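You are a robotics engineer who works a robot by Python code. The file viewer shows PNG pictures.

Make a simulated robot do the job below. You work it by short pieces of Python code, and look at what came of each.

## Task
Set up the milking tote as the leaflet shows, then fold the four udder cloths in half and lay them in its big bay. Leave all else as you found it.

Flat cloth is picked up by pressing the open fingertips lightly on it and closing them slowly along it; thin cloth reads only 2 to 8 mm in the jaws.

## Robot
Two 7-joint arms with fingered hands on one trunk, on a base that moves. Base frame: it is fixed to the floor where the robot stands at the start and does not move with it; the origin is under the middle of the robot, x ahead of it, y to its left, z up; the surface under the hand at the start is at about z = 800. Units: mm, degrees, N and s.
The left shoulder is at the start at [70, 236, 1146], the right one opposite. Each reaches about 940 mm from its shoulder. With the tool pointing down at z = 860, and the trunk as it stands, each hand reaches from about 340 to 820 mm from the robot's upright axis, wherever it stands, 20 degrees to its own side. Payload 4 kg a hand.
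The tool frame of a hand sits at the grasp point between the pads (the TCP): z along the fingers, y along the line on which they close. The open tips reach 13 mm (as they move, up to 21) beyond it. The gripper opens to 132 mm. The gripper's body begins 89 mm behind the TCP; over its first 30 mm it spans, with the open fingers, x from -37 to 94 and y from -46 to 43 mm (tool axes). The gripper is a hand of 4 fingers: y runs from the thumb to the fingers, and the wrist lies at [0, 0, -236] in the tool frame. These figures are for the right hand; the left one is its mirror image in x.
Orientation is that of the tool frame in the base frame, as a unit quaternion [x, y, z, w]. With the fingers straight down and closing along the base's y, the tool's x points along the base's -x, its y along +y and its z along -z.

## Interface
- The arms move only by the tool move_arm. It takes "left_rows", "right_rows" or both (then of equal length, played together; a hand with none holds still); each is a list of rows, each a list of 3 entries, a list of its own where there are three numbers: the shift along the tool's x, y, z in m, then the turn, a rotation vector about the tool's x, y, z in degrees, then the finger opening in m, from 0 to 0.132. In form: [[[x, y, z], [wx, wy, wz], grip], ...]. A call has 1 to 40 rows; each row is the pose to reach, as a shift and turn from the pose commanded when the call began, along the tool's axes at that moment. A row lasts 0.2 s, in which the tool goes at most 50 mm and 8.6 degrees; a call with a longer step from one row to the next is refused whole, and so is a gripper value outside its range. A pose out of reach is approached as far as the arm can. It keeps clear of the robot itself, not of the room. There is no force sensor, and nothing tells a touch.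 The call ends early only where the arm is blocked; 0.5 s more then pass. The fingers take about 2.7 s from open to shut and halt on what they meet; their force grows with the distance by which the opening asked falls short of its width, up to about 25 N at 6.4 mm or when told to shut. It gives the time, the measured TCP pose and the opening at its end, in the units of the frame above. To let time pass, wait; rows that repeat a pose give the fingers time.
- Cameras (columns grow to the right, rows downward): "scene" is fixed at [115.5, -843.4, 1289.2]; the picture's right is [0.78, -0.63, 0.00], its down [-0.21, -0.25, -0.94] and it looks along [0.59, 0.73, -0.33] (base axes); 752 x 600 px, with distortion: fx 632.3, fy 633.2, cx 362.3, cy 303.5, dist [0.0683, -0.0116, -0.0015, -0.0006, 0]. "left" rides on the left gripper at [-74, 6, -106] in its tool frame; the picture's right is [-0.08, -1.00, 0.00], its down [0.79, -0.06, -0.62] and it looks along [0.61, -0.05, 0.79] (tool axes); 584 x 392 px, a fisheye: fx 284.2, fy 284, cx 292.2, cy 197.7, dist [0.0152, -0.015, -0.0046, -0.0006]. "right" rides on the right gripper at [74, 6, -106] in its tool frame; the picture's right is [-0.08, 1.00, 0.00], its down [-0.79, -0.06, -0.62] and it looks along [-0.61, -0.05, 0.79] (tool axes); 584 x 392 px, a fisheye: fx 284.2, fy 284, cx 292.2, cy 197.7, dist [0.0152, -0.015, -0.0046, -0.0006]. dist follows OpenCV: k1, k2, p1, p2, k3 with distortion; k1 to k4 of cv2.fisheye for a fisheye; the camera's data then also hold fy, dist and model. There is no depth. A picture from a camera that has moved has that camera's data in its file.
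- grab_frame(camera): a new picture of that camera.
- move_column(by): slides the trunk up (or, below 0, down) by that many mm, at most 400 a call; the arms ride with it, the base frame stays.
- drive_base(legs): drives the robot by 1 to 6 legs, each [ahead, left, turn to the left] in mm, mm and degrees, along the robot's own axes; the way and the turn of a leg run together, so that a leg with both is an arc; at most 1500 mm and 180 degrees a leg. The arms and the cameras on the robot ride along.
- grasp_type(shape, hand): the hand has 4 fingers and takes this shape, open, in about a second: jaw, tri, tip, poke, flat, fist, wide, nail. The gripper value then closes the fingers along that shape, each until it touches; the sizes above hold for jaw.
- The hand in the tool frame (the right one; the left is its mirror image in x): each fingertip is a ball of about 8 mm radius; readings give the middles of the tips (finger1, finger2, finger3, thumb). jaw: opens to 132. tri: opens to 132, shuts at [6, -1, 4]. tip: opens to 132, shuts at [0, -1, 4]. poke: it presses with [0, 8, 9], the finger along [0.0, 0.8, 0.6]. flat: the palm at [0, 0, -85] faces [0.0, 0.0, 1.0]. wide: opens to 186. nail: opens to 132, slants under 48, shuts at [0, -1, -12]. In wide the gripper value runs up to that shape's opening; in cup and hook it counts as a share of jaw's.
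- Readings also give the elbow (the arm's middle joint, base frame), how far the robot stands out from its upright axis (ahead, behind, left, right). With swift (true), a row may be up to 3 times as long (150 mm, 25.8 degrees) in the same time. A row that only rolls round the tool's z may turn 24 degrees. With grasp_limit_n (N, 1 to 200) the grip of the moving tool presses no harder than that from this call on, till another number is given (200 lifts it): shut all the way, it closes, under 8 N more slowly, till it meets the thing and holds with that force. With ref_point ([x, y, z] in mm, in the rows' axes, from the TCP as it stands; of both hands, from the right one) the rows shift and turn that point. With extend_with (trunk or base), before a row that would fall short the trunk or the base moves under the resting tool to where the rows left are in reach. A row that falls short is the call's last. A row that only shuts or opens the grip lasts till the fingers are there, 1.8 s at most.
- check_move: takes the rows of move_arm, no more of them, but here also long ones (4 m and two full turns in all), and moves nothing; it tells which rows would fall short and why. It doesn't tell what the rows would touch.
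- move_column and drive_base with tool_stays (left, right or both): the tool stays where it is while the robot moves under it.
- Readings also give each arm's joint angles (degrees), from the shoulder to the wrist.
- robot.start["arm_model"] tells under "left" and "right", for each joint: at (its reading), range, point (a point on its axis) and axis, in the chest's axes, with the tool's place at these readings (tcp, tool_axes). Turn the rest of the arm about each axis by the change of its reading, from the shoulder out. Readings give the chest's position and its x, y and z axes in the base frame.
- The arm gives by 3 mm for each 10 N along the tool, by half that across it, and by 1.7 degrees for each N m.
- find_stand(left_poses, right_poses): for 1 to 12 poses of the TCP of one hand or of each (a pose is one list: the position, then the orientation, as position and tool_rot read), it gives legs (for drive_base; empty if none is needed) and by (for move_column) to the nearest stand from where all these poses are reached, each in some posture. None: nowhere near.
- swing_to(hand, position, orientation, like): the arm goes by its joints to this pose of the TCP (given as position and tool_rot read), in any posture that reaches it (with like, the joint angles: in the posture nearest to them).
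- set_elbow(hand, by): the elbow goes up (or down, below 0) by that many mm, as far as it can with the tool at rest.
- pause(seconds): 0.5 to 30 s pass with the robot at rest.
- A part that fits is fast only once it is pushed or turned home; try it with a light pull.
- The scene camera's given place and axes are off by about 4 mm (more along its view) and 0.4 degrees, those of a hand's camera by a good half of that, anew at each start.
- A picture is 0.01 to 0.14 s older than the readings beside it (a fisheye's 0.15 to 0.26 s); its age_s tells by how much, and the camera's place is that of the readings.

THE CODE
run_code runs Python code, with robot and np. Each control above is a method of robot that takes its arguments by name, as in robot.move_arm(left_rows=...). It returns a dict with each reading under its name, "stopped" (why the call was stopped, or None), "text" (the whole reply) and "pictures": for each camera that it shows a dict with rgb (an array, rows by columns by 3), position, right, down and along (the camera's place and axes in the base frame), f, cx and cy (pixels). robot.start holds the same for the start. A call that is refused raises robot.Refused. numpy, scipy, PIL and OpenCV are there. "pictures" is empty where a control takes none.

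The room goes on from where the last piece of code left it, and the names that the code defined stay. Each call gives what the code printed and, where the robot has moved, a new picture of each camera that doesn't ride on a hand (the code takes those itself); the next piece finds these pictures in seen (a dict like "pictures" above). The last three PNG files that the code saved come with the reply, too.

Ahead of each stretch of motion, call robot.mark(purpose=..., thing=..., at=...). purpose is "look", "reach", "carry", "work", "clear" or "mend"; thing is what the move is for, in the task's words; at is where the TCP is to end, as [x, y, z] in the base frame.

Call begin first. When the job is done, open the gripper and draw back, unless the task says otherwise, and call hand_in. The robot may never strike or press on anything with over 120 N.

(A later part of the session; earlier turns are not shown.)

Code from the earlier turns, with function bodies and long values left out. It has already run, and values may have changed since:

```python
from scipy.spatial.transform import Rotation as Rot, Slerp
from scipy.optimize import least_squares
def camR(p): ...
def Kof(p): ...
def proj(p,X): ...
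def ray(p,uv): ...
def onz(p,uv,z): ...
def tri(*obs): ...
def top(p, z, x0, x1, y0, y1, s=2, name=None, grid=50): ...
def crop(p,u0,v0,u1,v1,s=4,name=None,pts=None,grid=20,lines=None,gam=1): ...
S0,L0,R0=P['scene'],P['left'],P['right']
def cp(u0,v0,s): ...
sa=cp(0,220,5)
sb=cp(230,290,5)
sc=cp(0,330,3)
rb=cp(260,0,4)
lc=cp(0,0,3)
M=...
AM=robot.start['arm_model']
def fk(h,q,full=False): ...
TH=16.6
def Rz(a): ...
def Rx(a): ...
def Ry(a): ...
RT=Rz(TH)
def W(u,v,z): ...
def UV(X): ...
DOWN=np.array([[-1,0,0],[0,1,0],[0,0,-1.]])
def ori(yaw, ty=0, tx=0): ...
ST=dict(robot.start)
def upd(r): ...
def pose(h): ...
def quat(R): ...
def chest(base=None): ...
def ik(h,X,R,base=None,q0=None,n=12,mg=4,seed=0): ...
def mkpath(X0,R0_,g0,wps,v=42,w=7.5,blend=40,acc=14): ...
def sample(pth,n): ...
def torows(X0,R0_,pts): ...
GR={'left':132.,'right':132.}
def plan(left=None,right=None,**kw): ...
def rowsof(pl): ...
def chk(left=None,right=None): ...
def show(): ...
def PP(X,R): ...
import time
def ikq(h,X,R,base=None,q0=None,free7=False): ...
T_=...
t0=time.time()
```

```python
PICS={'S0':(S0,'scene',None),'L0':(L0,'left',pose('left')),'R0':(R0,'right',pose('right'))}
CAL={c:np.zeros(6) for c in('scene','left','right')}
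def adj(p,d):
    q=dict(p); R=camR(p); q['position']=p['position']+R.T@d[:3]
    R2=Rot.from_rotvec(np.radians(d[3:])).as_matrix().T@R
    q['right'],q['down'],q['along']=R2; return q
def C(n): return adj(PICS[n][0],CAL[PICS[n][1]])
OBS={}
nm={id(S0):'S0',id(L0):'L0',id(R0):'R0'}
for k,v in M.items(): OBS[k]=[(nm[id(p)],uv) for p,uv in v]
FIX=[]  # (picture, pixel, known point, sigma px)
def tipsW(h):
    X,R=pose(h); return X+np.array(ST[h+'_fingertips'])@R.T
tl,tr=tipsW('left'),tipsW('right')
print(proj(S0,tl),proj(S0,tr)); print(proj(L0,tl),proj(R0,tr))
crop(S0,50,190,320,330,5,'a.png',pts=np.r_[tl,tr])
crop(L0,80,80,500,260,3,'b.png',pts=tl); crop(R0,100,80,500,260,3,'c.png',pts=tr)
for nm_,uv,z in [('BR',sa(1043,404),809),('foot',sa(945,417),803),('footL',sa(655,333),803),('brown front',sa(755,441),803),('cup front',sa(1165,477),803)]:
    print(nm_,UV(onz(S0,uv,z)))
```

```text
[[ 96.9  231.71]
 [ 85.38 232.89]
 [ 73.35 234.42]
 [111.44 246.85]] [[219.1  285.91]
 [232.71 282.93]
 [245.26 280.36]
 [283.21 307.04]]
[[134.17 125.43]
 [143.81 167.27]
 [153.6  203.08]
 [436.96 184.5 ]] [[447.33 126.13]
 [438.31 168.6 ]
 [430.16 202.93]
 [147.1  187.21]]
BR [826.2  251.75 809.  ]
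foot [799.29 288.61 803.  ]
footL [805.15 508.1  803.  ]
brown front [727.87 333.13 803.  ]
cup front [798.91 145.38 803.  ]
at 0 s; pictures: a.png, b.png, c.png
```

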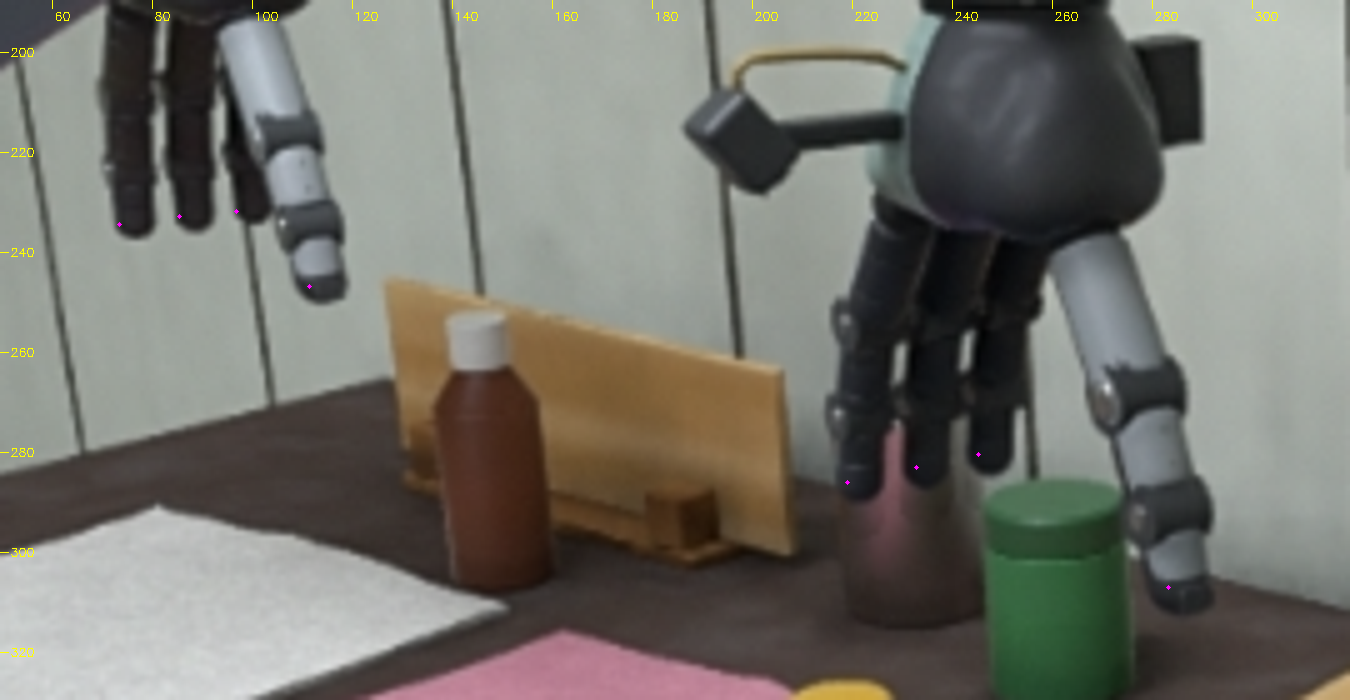

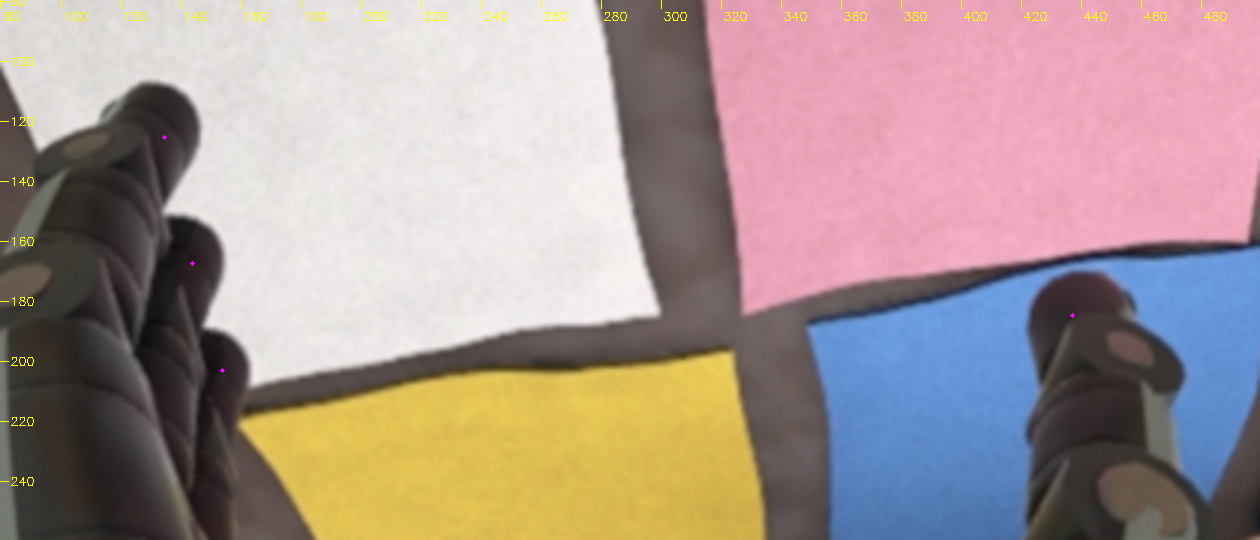

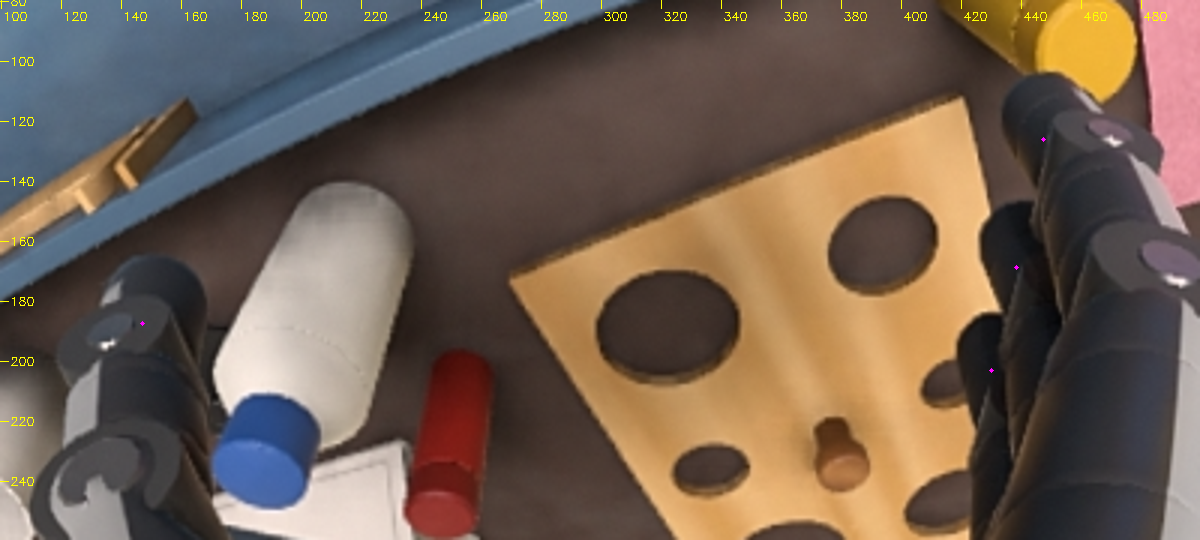

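```python
f=cp(50,190,5)
for uv,X in [(f(135,219),tl[2]),(f(195,211),tl[1]),(f(322,282),tl[3]),(f(861,477),tr[0]),(f(927,465),tr[1]),(f(990,451),tr[2]),(f(1188,588),tr[3])]:
    FIX.append(('S0',uv,X,.8))
FIX+= [('R0',(446,120.5),tr[0],2.5),('R0',(439.5,163),tr[1],2.5),('R0',(432,198.5),tr[2],2.5),('R0',(151,180.5),tr[3],2.5),
       ('L0',(131.5,123.5),tl[0],2.5),('L0',(141,166.5),tl[1],2.5),('L0',(150.5,203.5),tl[2],2.5),('L0',(438,185),tl[3],2.5)]
PT={}; PD={}
from scipy.sparse import lil_matrix
def C(n): return adj(adj(PICS[n][0],CAL[PICS[n][1]]),PD.get(n,np.zeros(6)))
def BA(verbose=True,extra=None):
    names=[k for k,v in OBS.items() if len(v)>=2]
    pn=sorted({n for k in names for n,_ in OBS[k] if PICS[n][1]!='scene'})
    X0=np.array([tri(*[(C(n),uv) for n,uv in OBS[k]])[0] for k in names])
    cams=['scene','left','right']; sg={'scene':np.array([3,3,5,.3,.3,.3]),'left':np.array([1.8]*3+[.2]*3),'right':np.array([1.8]*3+[.2]*3)}
    sp=np.array([.4]*3+[.08]*3)
    byp={}
    for i,k in enumerate(names):
        for n,uv in OBS[k]: byp.setdefault(n,[]).append((i,uv))
    def un(x): return {c:x[6*i:6*i+6] for i,c in enumerate(cams)},{n:x[18+6*i:24+6*i] for i,n in enumerate(pn)},x[18+6*len(pn):].reshape(-1,3)
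    def f(x):
        cal,pd,X=un(x); r=[cal[c]/sg[c] for c in cams]+[pd[n]/sp for n in pn]
        cs={n:adj(adj(PICS[n][0],cal[PICS[n][1]]),pd.get(n,np.zeros(6))) for n in set(byp)|{a[0] for a in FIX}}
        for n,L in byp.items(): r.append(((proj(cs[n],X[[a for a,_ in L]])-np.array([b for _,b in L]))/.6).ravel())
        for n,uv,Xk,s in FIX: r.append((proj(cs[n],Xk)-uv)/s)
        return np.concatenate(r)
    s=least_squares(f,np.r_[np.concatenate([CAL[c] for c in cams]),np.zeros(6*len(pn)),X0.ravel()],loss='soft_l1',f_scale=2,max_nfev=30)
    cal,pd,X=un(s.x); CAL.update(cal); PD.update(pd)
    for k,x in zip(names,X): PT[k]=x
    print(CAL,'cost',round(s.cost,1))
    if verbose:
        for k in names: print(k,UV(PT[k]).round(1),[(n,round(float(np.linalg.norm(proj(C(n),PT[k])-uv)),1)) for n,uv in OBS[k]])
BA()
for nm_,uv,z in [('BR',sa(1043,404),808),('foot',sa(945,417),802),('footL',sa(655,333),802),('brown front',sa(755,441),802),('cup front',sa(1165,477),802),('green front',sa(1310,558),802)]:
    print(nm_,UV(onz(C('S0'),uv,z)))
def onu(p,uv,u):
    d=UV(ray(p,uv)[0]); o=UV(p['position']); return o+d*(u-o[0])/d[0]
def onv(p,uv,v):
    d=UV(ray(p,uv)[0]); o=UV(p['position']); return o+d*(v-o[1])/d[1]
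ud=UV(onz(C('S0'),sa(1043,404),808))[0]
print(onu(C('S0'),sa(1029,220),ud),onu(C('S0'),sa(634,130),ud))
```

```text
{'scene': array([-0.87, -0.5 ,  1.74, -0.04, -0.2 , -0.14]), 'left': array([ 0.5 ,  0.08,  2.03, -0.01, -0.05,  0.01]), 'right': array([-0.67,  2.52, -0.9 , -0.07, -0.1 ,  0.05])} cost 9.6
white c far-left [700.4 562.5 806.3] [('S0', 0.4), ('L0', 0.2)]
white c near-right [453.7 307.2 804.9] [('S0', 0.6), ('L0', 0.4)]
pink near-left [447.2 272.2 806. ] [('S0', 0.2), ('L0', 0.2)]
yellow far-right [428.1 279.4 806.2] [('S0', 0.1), ('L0', 0.1)]
blue far-left [435.  245.5 806.2] [('S0', 0.3), ('L0', 0.3)]
tote FL top [513.6 -58.3 870.2] [('S0', 0.5), ('R0', 0.2), ('L0', 0.1)]
tote FR top [ 520.3 -593.8  870.5] [('S0', 0.1), ('R0', 0.1)]
tote FL in floor [503.1 -68.2 814.1] [('S0', 0.1), ('R0', 0.1)]
tote NL top [196.1 -68.6 871.2] [('S0', 0.1), ('L0', 0.2)]
plate FR [ 911.7 -247.9  808.4] [('S0', 0.5), ('R0', 0.5)]
plate NL [607.3 -76.3 809. ] [('R0', 0.1), ('L0', 0.2)]
hole NL [ 663.1 -120.7  808.9] [('S0', 0.1), ('R0', 0.1)]
hole FR [ 853.4 -203.1  808.2] [('S0', 0.3), ('R0', 0.3)]
knob [ 757.6 -162.6  839.1] [('S0', 0.1), ('R0', 0.1)]
blue cap [ 583.5 -328.   938.9] [('S0', 0.3), ('R0', 0.2)]
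red cap [ 666.7 -316.2  889.5] [('S0', 0.4), ('R0', 0.3)]
yel cap [560.5 -61.5 890.2] [('S0', 0.4), ('R0', 0.2)]
white cup [ 594.5 -543.2  883.9] [('S0', 0.2), ('R0', 0.2)]
green [776.4  42.8 886. ] [('S0', 0.1), ('R0', 0.1)]
rib1 top [ 505.6 -354.9  871.4] [('S0', 0.2), ('R0', 0.1)]
rib2 top [ 505.9 -376.6  871.2] [('S0', 0.5), ('R0', 0.4)]
leaf BL [ 692.8 -362.3  805.3] [('S0', 0.1), ('R0', 0.1)]
BR [821.47 255.45 808.  ]
foot [794.36 292.05 802.  ]
footL [798.76 510.46 802.  ]
brown front [722.76 336.08 802.  ]
cup front [794.93 149.4  802.  ]
green front [759.83  29.37 802.  ]
[821.47 254.29 897.14] [821.47 539.16 897.8 ]
at 0 s; pictures: none, as the robot has not moved
```

```python
def mark(p,t,X): robot.mark(purpose=p,thing=t,at=[round(float(a),1) for a in X])
def baseuv():
    b=ST['robot x, y, heading']; return np.r_[UV([b[0],b[1],0])[:2],b[2]-TH]
def leg_to(u,v,hd):
    b=baseuv(); d=Rz(-b[2])@np.array([u-b[0],v-b[1],0]); return [float(round(d[0],1)),float(round(d[1],1)),float(round(hd-b[2],1))]
def snap(cam,name):
    r=robot.grab_frame(camera=cam); p=r['pictures'][cam]
    PICS[name]=(p,cam,pose(cam) if cam!='scene' else None); return C(name)
def full(name,fn,s=2,**kw):
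    p=C(name); h,w=p['rgb'].shape[:2]; crop(p,0,0,w,h,s,fn,grid=50 if s<3 else 20,**kw)
mark('reach','divider',W(825,397,880))
upd(robot.move_column(by=150)); 
upd(robot.drive_base(legs=[leg_to(95,0,-22)])); show()
snap('left','L1'); snap('right','R1'); full('L1','a.png'); full('R1','b.png')
for z in(1000,880):
    print(ikq('left',W(820,397,z),ori(-90),q0=[90,60,-80,60,-60,-30,40]))
```

```text
left uvz [ 712.3  226.1 1148.2] yaw -22.1 z [-0.01  0.   -1.  ] grip 131.9 q [-20.3, 137.1, 11.9, 102.3, -63.2, 38.8, -144.2] elbow [ 445.  360. 1529.]
right uvz [ 594.4 -255.7 1147.3] yaw -22.1 z [-0. -0. -1.] grip 132.0 q [120.6, 11.4, -107.3, 82.7, -83.6, 30.9, 68.6] elbow [ 337. -398. 1465.]
base uv [98.35 -7.51] hd -22.0 chest z 1295.9 t 4.2 stopped None
(np.float64(0.002165484247003572), array([ 112.79,   58.86, -134.45,   52.76,  -77.03,   24.02,  104.2 ]), np.float64(6.971482294301325))
(np.float64(0.010977292570151018), array([  89.59,   58.04, -119.1 ,   45.82,  -67.76,   19.88,  103.86]), np.float64(16.235351778473373))
at 4 s; pictures: scene, a.png, b.png
```

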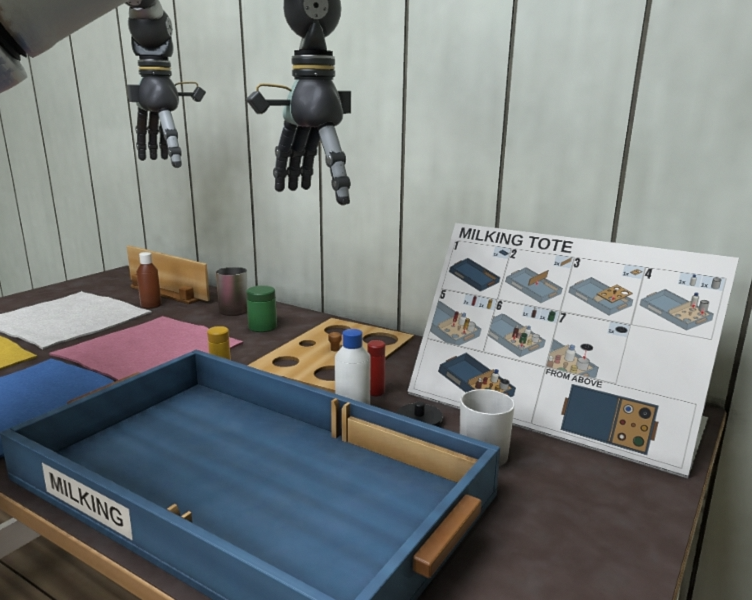

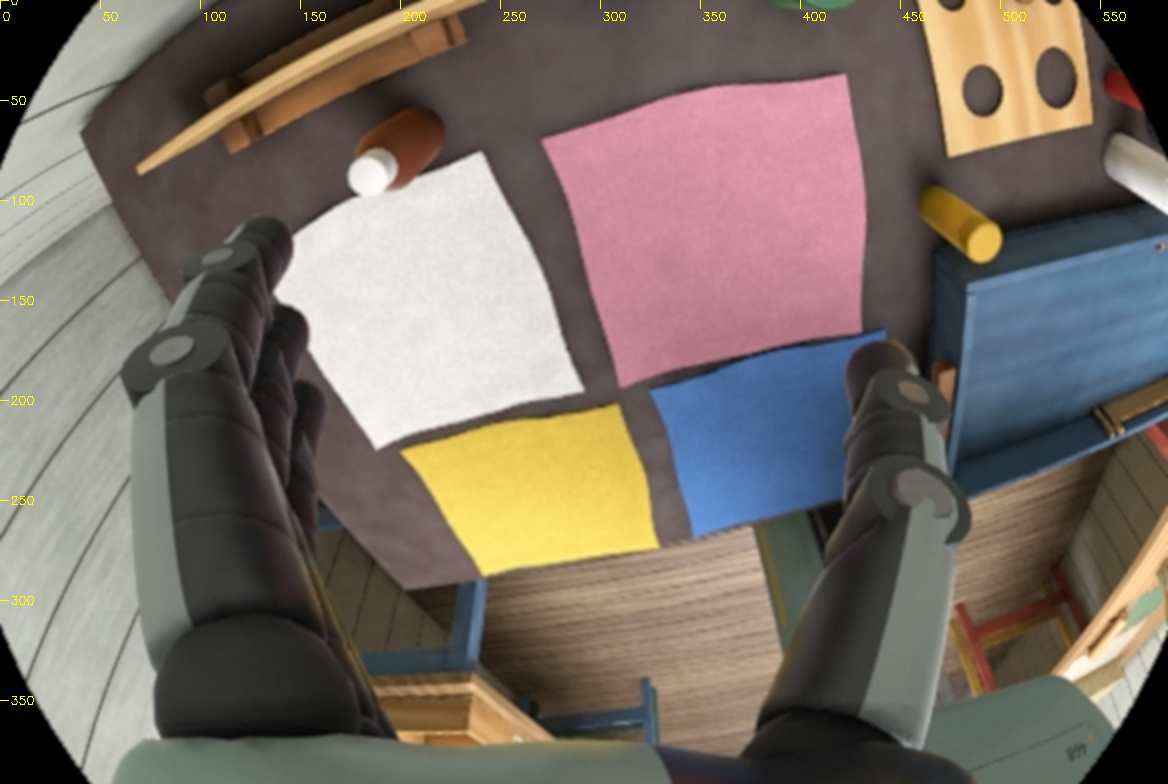

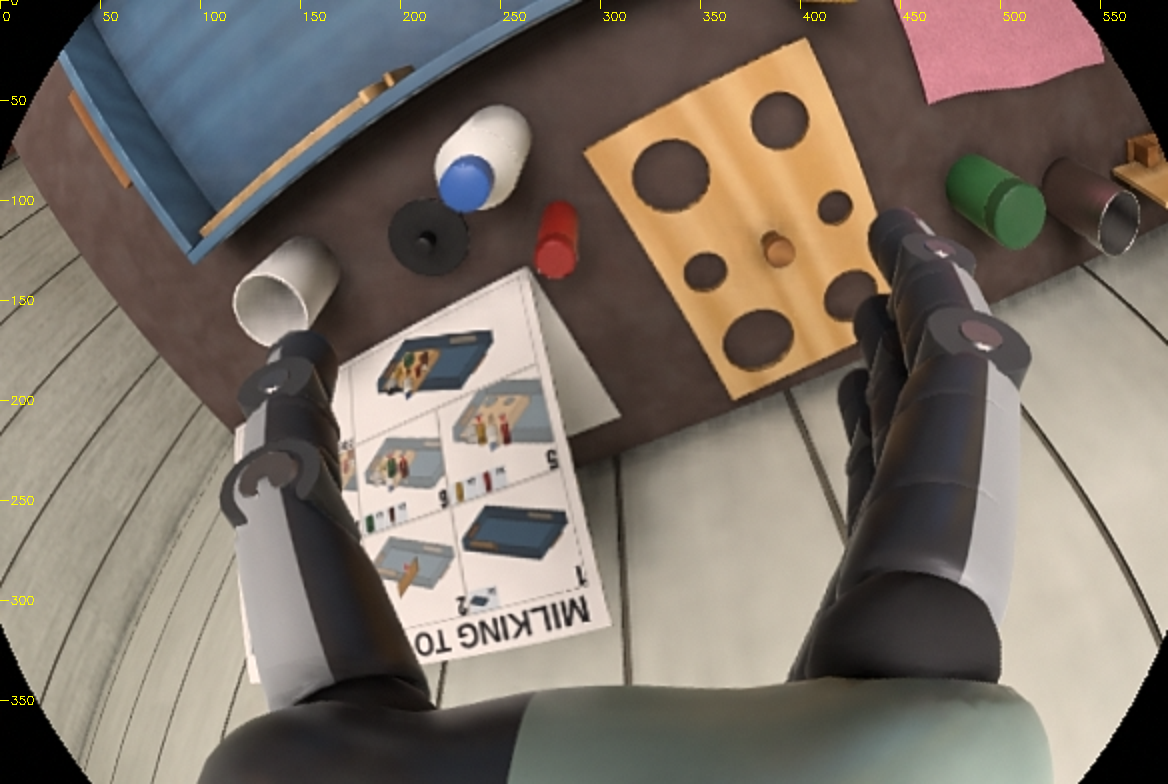

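```python
snap('scene','S1')
crop(C('L1'),50,0,350,230,5,'a.png'); crop(C('L1'),340,0,584,280,5,'b.png'); crop(C('R1'),80,0,584,220,3,'c.png')
```

```text
at 4 s; pictures: a.png, b.png, c.png
```

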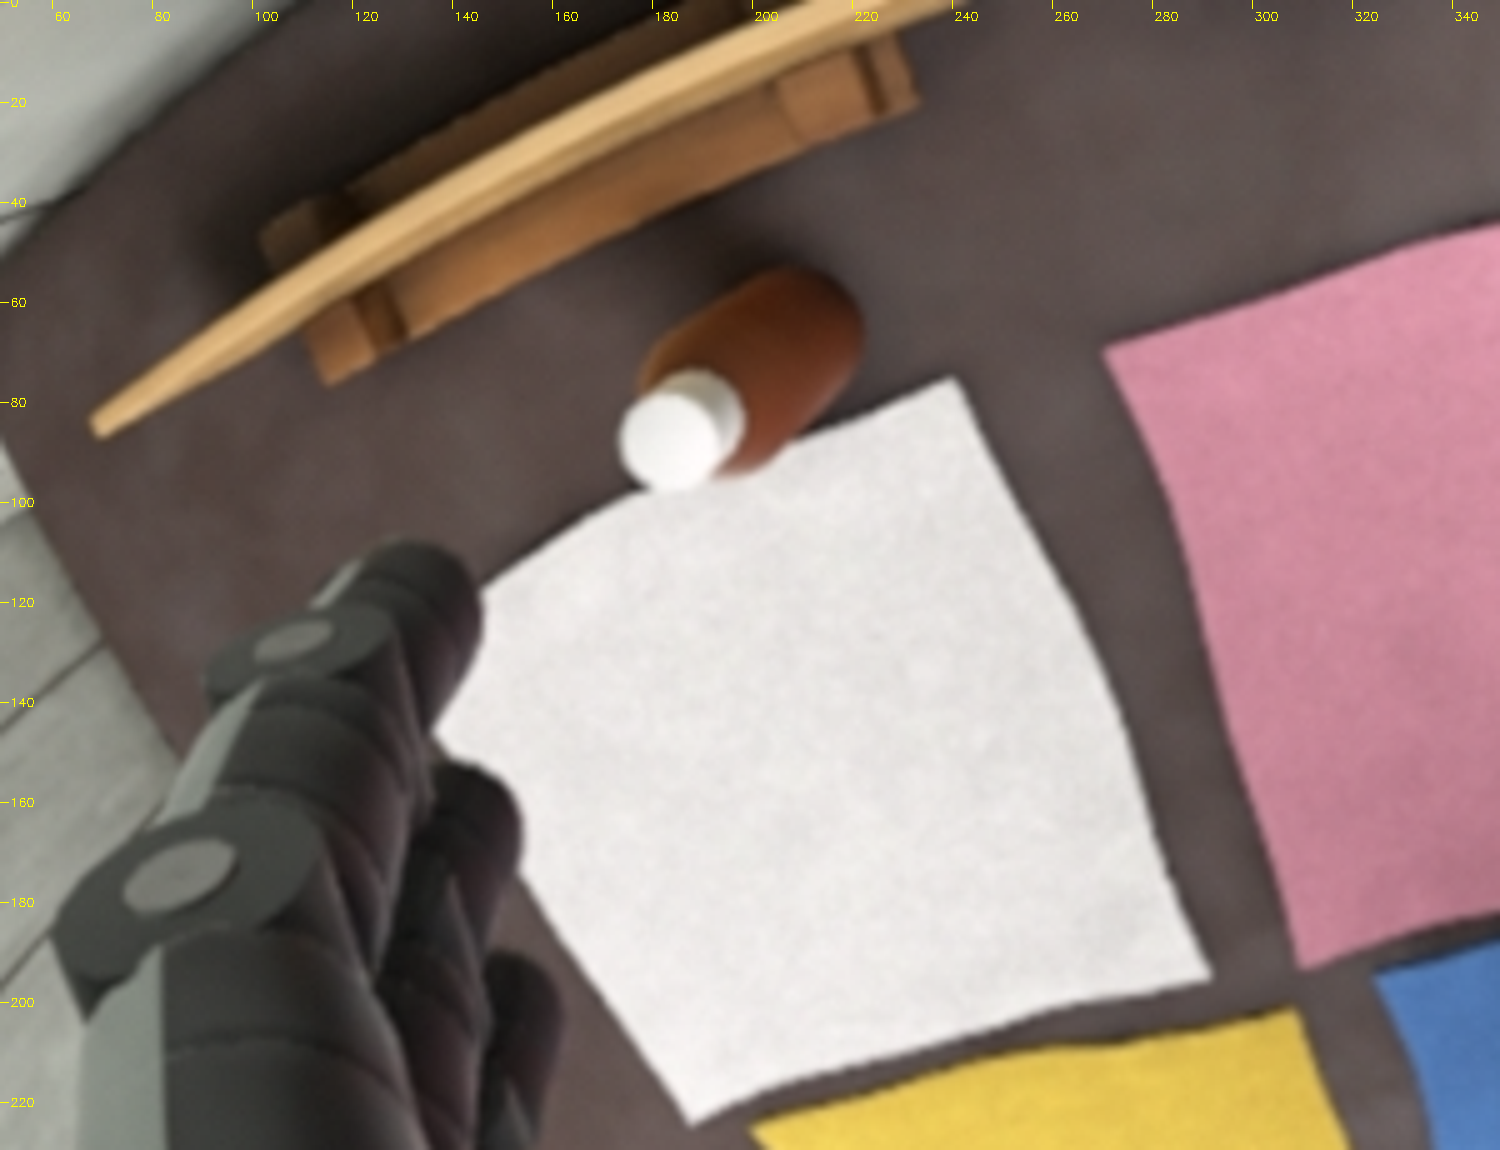

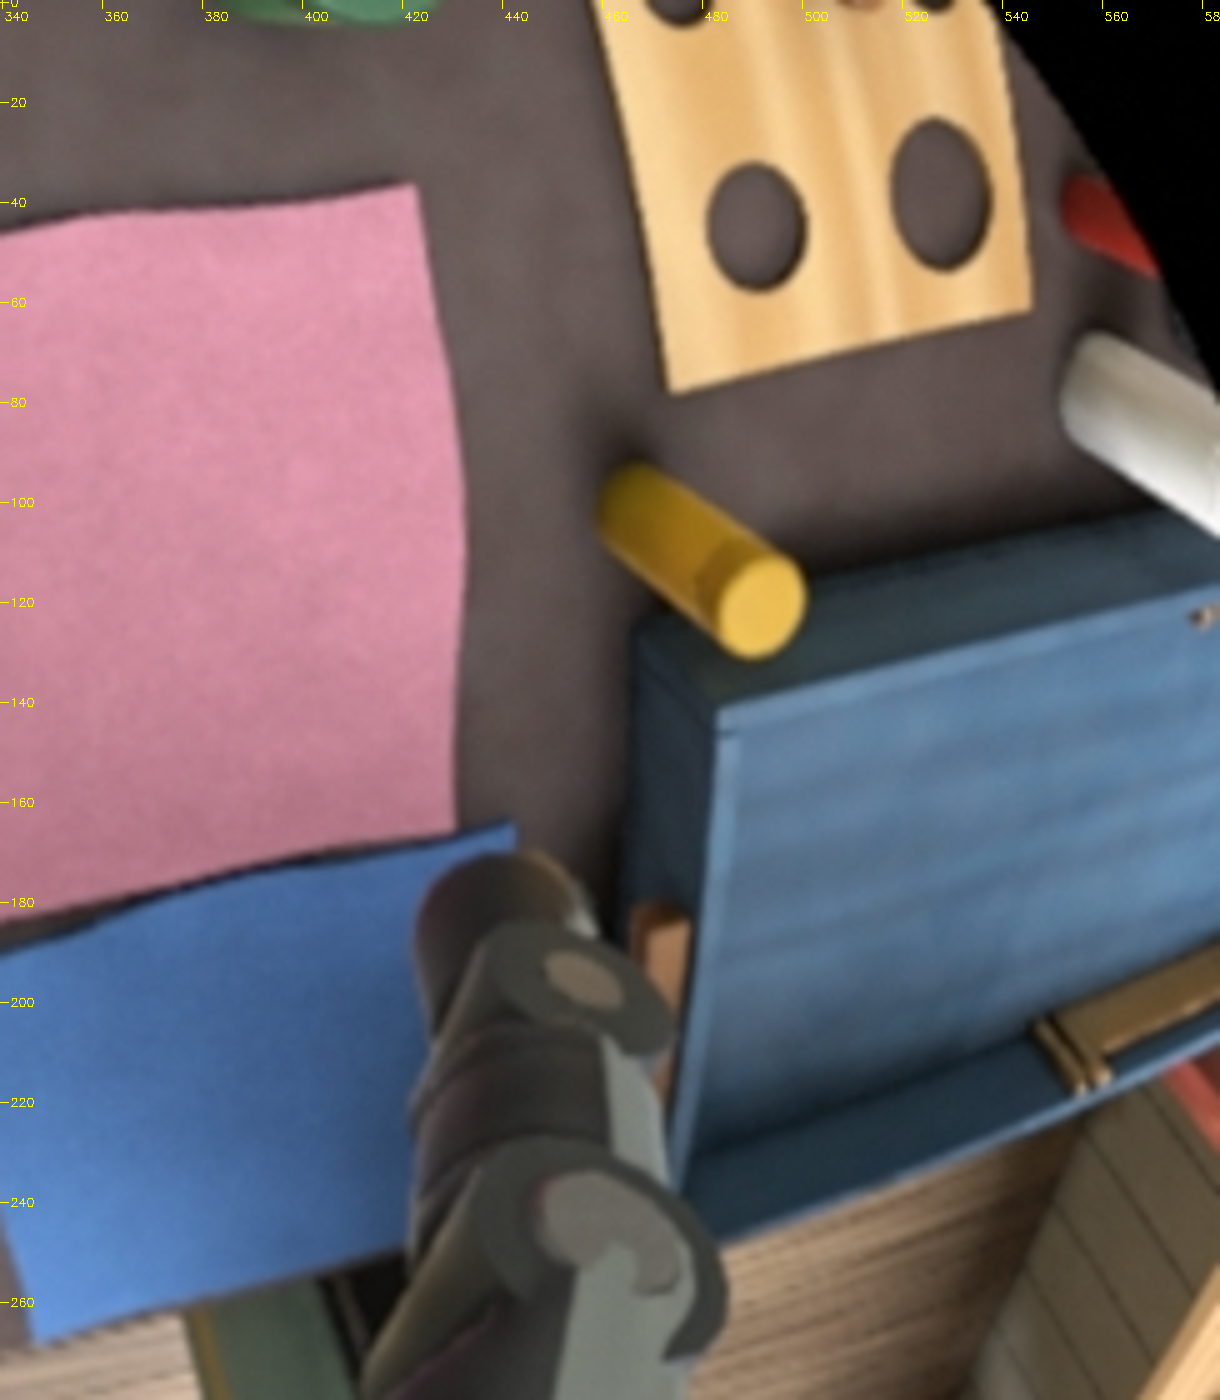

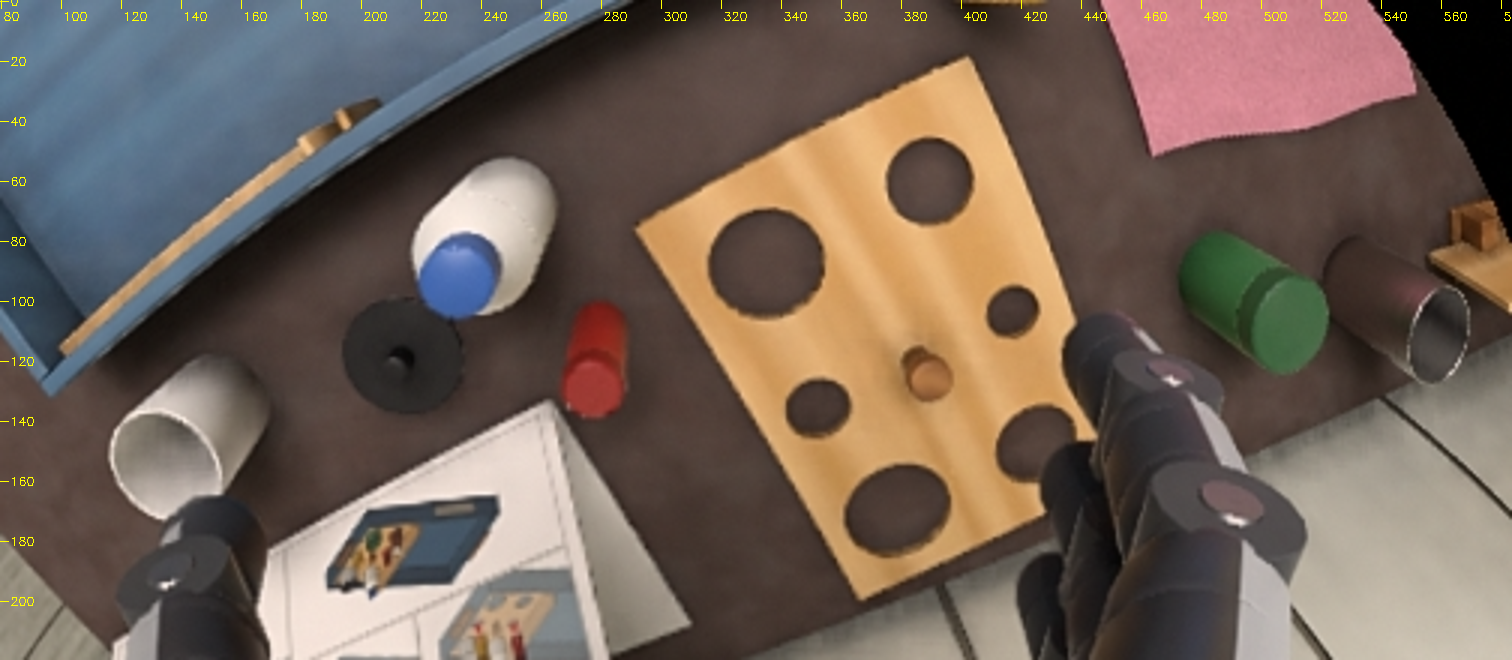

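```python
tl1,tr1=tipsW('left'),tipsW('right')
crop(C('S1'),115,130,365,345,6,'a.png',pts=np.r_[tl1,tr1]); crop(C('R1'),440,40,584,140,8,'b.png'); crop(C('R1'),90,20,300,180,7,'c.png')
```

```text
at 4 s; pictures: a.png, b.png, c.png
```

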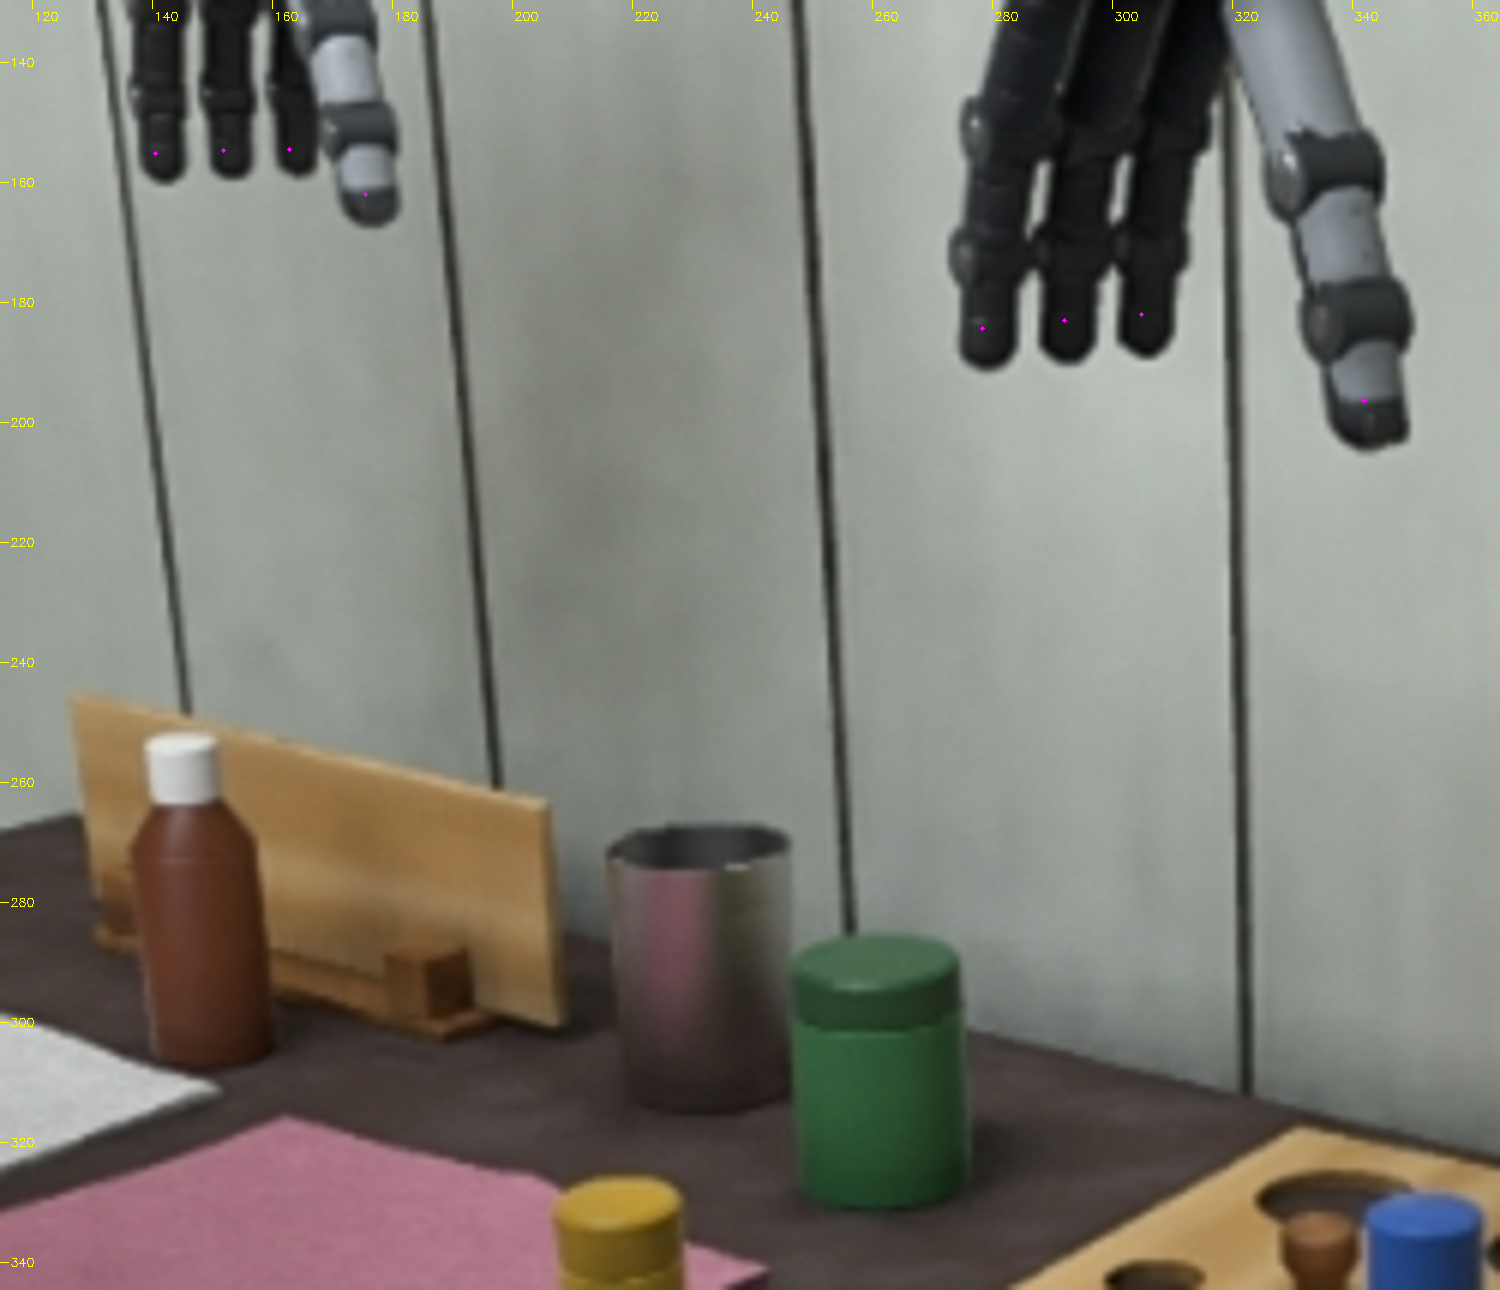

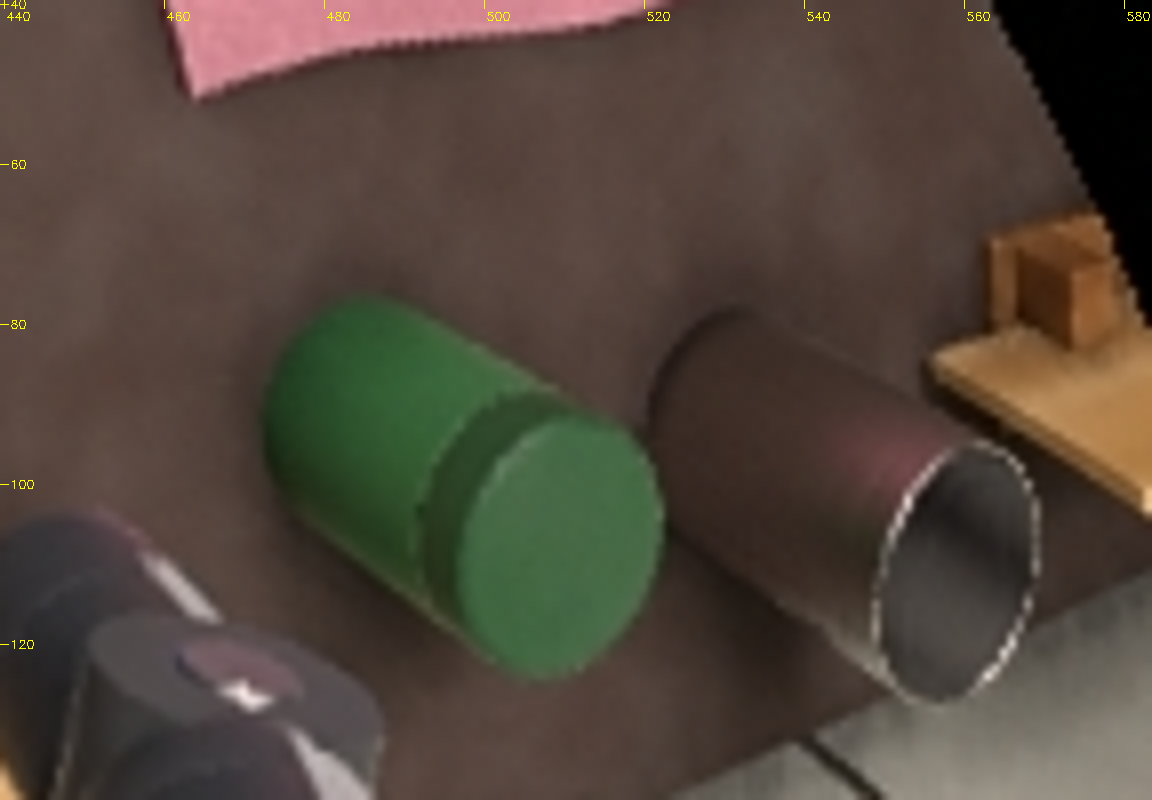

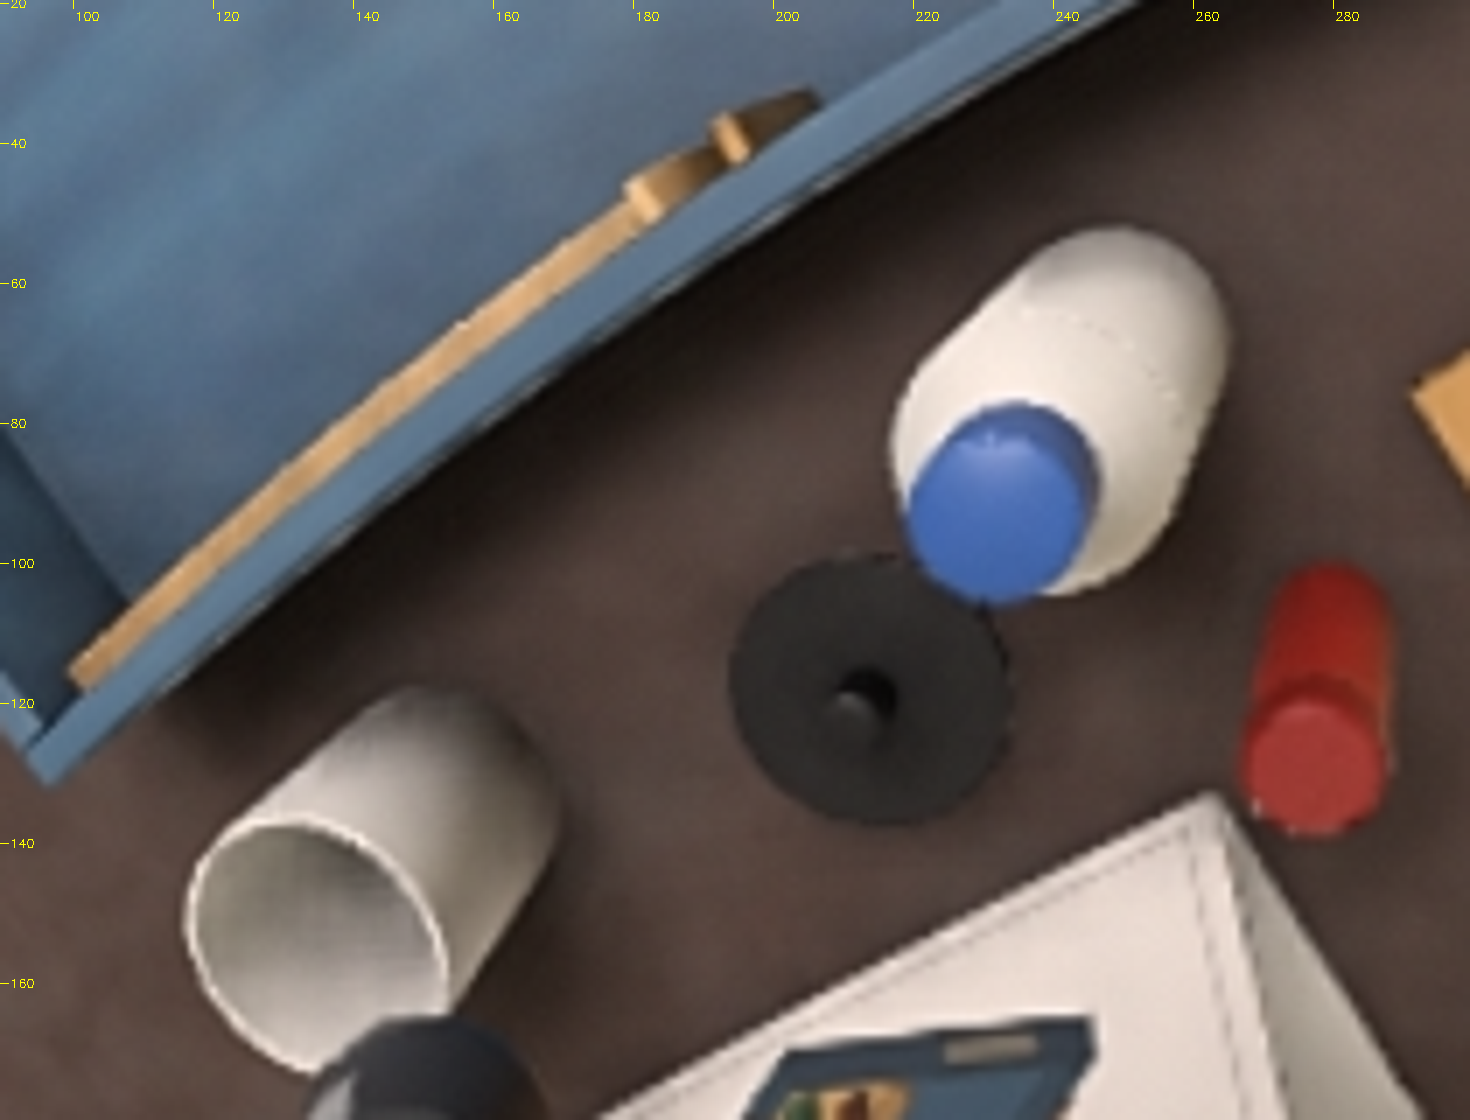

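```python
def add(n,f,**kw):
    for k,xy in kw.items():
        k=k.replace('_',' '); OBS.setdefault(k,[]); OBS[k]=[o for o in OBS[k] if o[0]!=n]+[(n,f(*xy))]
for k in list(OBS):
    if '-' in k: OBS[k.replace('-',' ')]=OBS.pop(k); PT.pop(k,None)
add('L1',cp(50,0,5),white_c_near_right=(1213,978),pink_near_left=(1298,971),yellow_far_right=(1297,1008),blue_far_left=(1373,975),pink_far_left=(1102,348),white_c_far_right=(955,375),brown_cap=(670,442),div_TL=(95,428))
add('L1',cp(340,0,5),pink_far_right=(416,184),plate_NL=(671,395),plate_NR=(1033,310),hole_NL=(756,227),hole_NR=(941,194),yel_cap=(762,607),tote_FL_top=(717,711),blue_far_right=(515,820),nrib1=(1081,1088),nrib2=(1103,1079))
add('L0',lc,blue_far_right=(1524,478))
add('S0',sa,pink_far_left=(816,480),white_c_far_right=(760,455),pink_far_right=(1217,607),div_TL=(636,129),div_TR=(1031,217),div_BR=(1046,404))
add('S0',sb,lid_knob=(947,572),hole_ML=(387,266),plate_FL=(508,138))
add('S0',sc,nrib1=(512,531),nrib2=(557,553))
add('R0',rb,plate_NR=(39,694),hole_NR=(251,756),hole_MR=(308,946))
add('R1',cp(80,0,3),plate_NL=(970,58),plate_NR=(635,230),plate_FR=(862,601),hole_NL=(930,181),hole_NR=(767,263),hole_ML=(1013,311),hole_MR=(818,408),hole_FR=(897,510),knob=(931,382),pink_far_left=(1417,93))
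add('R1',cp(440,40,8),pink_far_right=(194,101),green=(562,548),steel=(957,574),div_TR=(1146,506),div_BR=(925,366))
add('R1',cp(90,20,7),blue_cap=(998,517),red_cap=(1312,768),white_cup=(317,947),tote_FR_top=(48,788),lid_knob=(850,722),leaf_BL=(1214,792))
f=cp(115,130,6)
add('S1',f,steel=(699,846),brown_cap=(181,742))
for uv,X in [(f(163,161),tl1[2]),(f(231,157),tl1[1]),(f(371,199),tl1[3]),(f(988,340),tr1[0]),(f(1068,335),tr1[1]),(f(1146,329),tr1[2]),(f(1367,415),tr1[3])]:
    FIX.append(('S1',uv,X,1.2))
BA(); print(PD)
```

```text
{'scene': array([-1.87,  0.55, -4.05,  0.09, -0.08, -0.4 ]), 'left': array([ 0.39, -0.01,  2.52,  0.12, -0.13, -0.02]), 'right': array([-0.77,  2.12, -2.01, -0.36, -0.12,  0.07])} cost 25.8
tote FL top [513.8 -58.  869.9] [('S0', 0.3), ('R0', 0.4), ('L0', 0.1), ('L1', 0.6)]
tote FR top [ 520.6 -596.5  871.7] [('S0', 0.0), ('R0', 0.1), ('R1', 0.1)]
tote FL in floor [503.8 -68.2 813.4] [('S0', 0.2), ('R0', 0.1)]
tote NL top [194.8 -68.8 869.4] [('S0', 0.2), ('L0', 0.3)]
plate FR [ 916.1 -248.4  809.7] [('S0', 0.6), ('R0', 0.6), ('R1', 0.4)]
plate NL [607.9 -76.1 809.3] [('R0', 0.3), ('L0', 0.3), ('L1', 0.5), ('R1', 0.3)]
hole NL [ 665.1 -120.8  808.6] [('S0', 0.2), ('R0', 0.1), ('L1', 0.2), ('R1', 0.3)]
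hole FR [ 855.8 -204.1  809.7] [('S0', 0.3), ('R0', 0.3), ('R1', 0.1)]
knob [ 760.9 -162.7  839.4] [('S0', 0.4), ('R0', 0.3), ('R1', 0.4)]
blue cap [ 583.9 -329.1  940. ] [('S0', 0.3), ('R0', 0.2), ('R1', 0.0)]
red cap [ 667.6 -317.5  890.7] [('S0', 0.4), ('R0', 0.4), ('R1', 0.3)]
yel cap [561.5 -61.  889.7] [('S0', 0.4), ('R0', 0.4), ('L1', 0.3)]
white cup [ 594.4 -545.8  885.6] [('S0', 0.3), ('R0', 0.6), ('R1', 0.6)]
green [781.3  46.1 885.2] [('S0', 0.2), ('R0', 0.3), ('R1', 0.2)]
rib1 top [ 505.9 -356.2  871.7] [('S0', 0.1), ('R0', 0.1)]
rib2 top [ 506.2 -378.1  871.7] [('S0', 0.5), ('R0', 0.3)]
leaf BL [ 694.2 -364.1  806.4] [('S0', 0.1), ('R0', 0.2), ('R1', 0.2)]
white c far left [701.  563.3 805.6] [('S0', 0.4), ('L0', 0.2)]
white c near right [453.4 307.5 803.7] [('S0', 0.7), ('L0', 0.3), ('L1', 0.4)]
pink near left [447.  272.9 804.9] [('S0', 0.4), ('L0', 0.2), ('L1', 0.7)]
yellow far right [427.9 279.8 804.7] [('S0', 0.1), ('L0', 0.1), ('L1', 0.1)]
blue far left [434.9 245.9 804.8] [('S0', 0.3), ('L0', 0.3), ('L1', 0.2)]
pink far left [699.8 264.9 805. ] [('L1', 0.1), ('S0', 0.2), ('R1', 0.3)]
white c far right [707.4 311.8 804.9] [('L1', 0.0), ('S0', 0.0)]
brown cap [738.3 355.3 924.2] [('L1', 0.0), ('S1', 0.0)]
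div TL [828.7 547.8 896.1] [('L1', 0.0), ('S0', 0.0)]
pink far right [694.1  15.2 807.2] [('L1', 0.3), ('S0', 0.4), ('R1', 0.3)]
plate NR [ 625.4 -274.7  810.4] [('L1', 0.3), ('R0', 0.4), ('R1', 0.4)]
hole NR [ 673.8 -220.2  808.1] [('L1', 0.4), ('R0', 0.1), ('R1', 0.3)]
blue far right [438.1  -5.  804.5] [('L1', 0.0), ('L0', 0.0)]
nrib1 [ 216.3 -359.   870. ] [('L1', 0.5), ('S0', 0.2)]
nrib2 [ 217.  -381.   869.9] [('L1', 0.2), ('S0', 0.1)]
div TR [820.2 250.9 900.6] [('S0', 0.1), ('R1', 0.1)]
div BR [819.9 249.9 810.4] [('S0', 0.1), ('R1', 0.1)]
lid knob [ 628.1 -424.   830. ] [('S0', 0.1), ('R1', 0.1)]
hole ML [754.8 -97.9 809.2] [('S0', 0.2), ('R1', 0.2)]
hole MR [ 766.5 -226.4  809.4] [('R0', 0.1), ('R1', 0.1)]
steel [819.1 169.3 896.8] [('R1', 0.1), ('S1', 0.1)]
{'L0': array([ 0.06,  0.17, -0.04, -0.02,  0.02,  0.03]), 'R0': array([-0.13,  0.15, -0.33, -0.04, -0.03, -0.  ]), 'L1': array([-0.04, -0.17,  0.15,  0.04, -0.04, -0.03]), 'R1': array([ 0.09, -0.05,  0.23,  0.  ,  0.01,  0.01])}
at 4 s; pictures: none, as the robot has not moved
```

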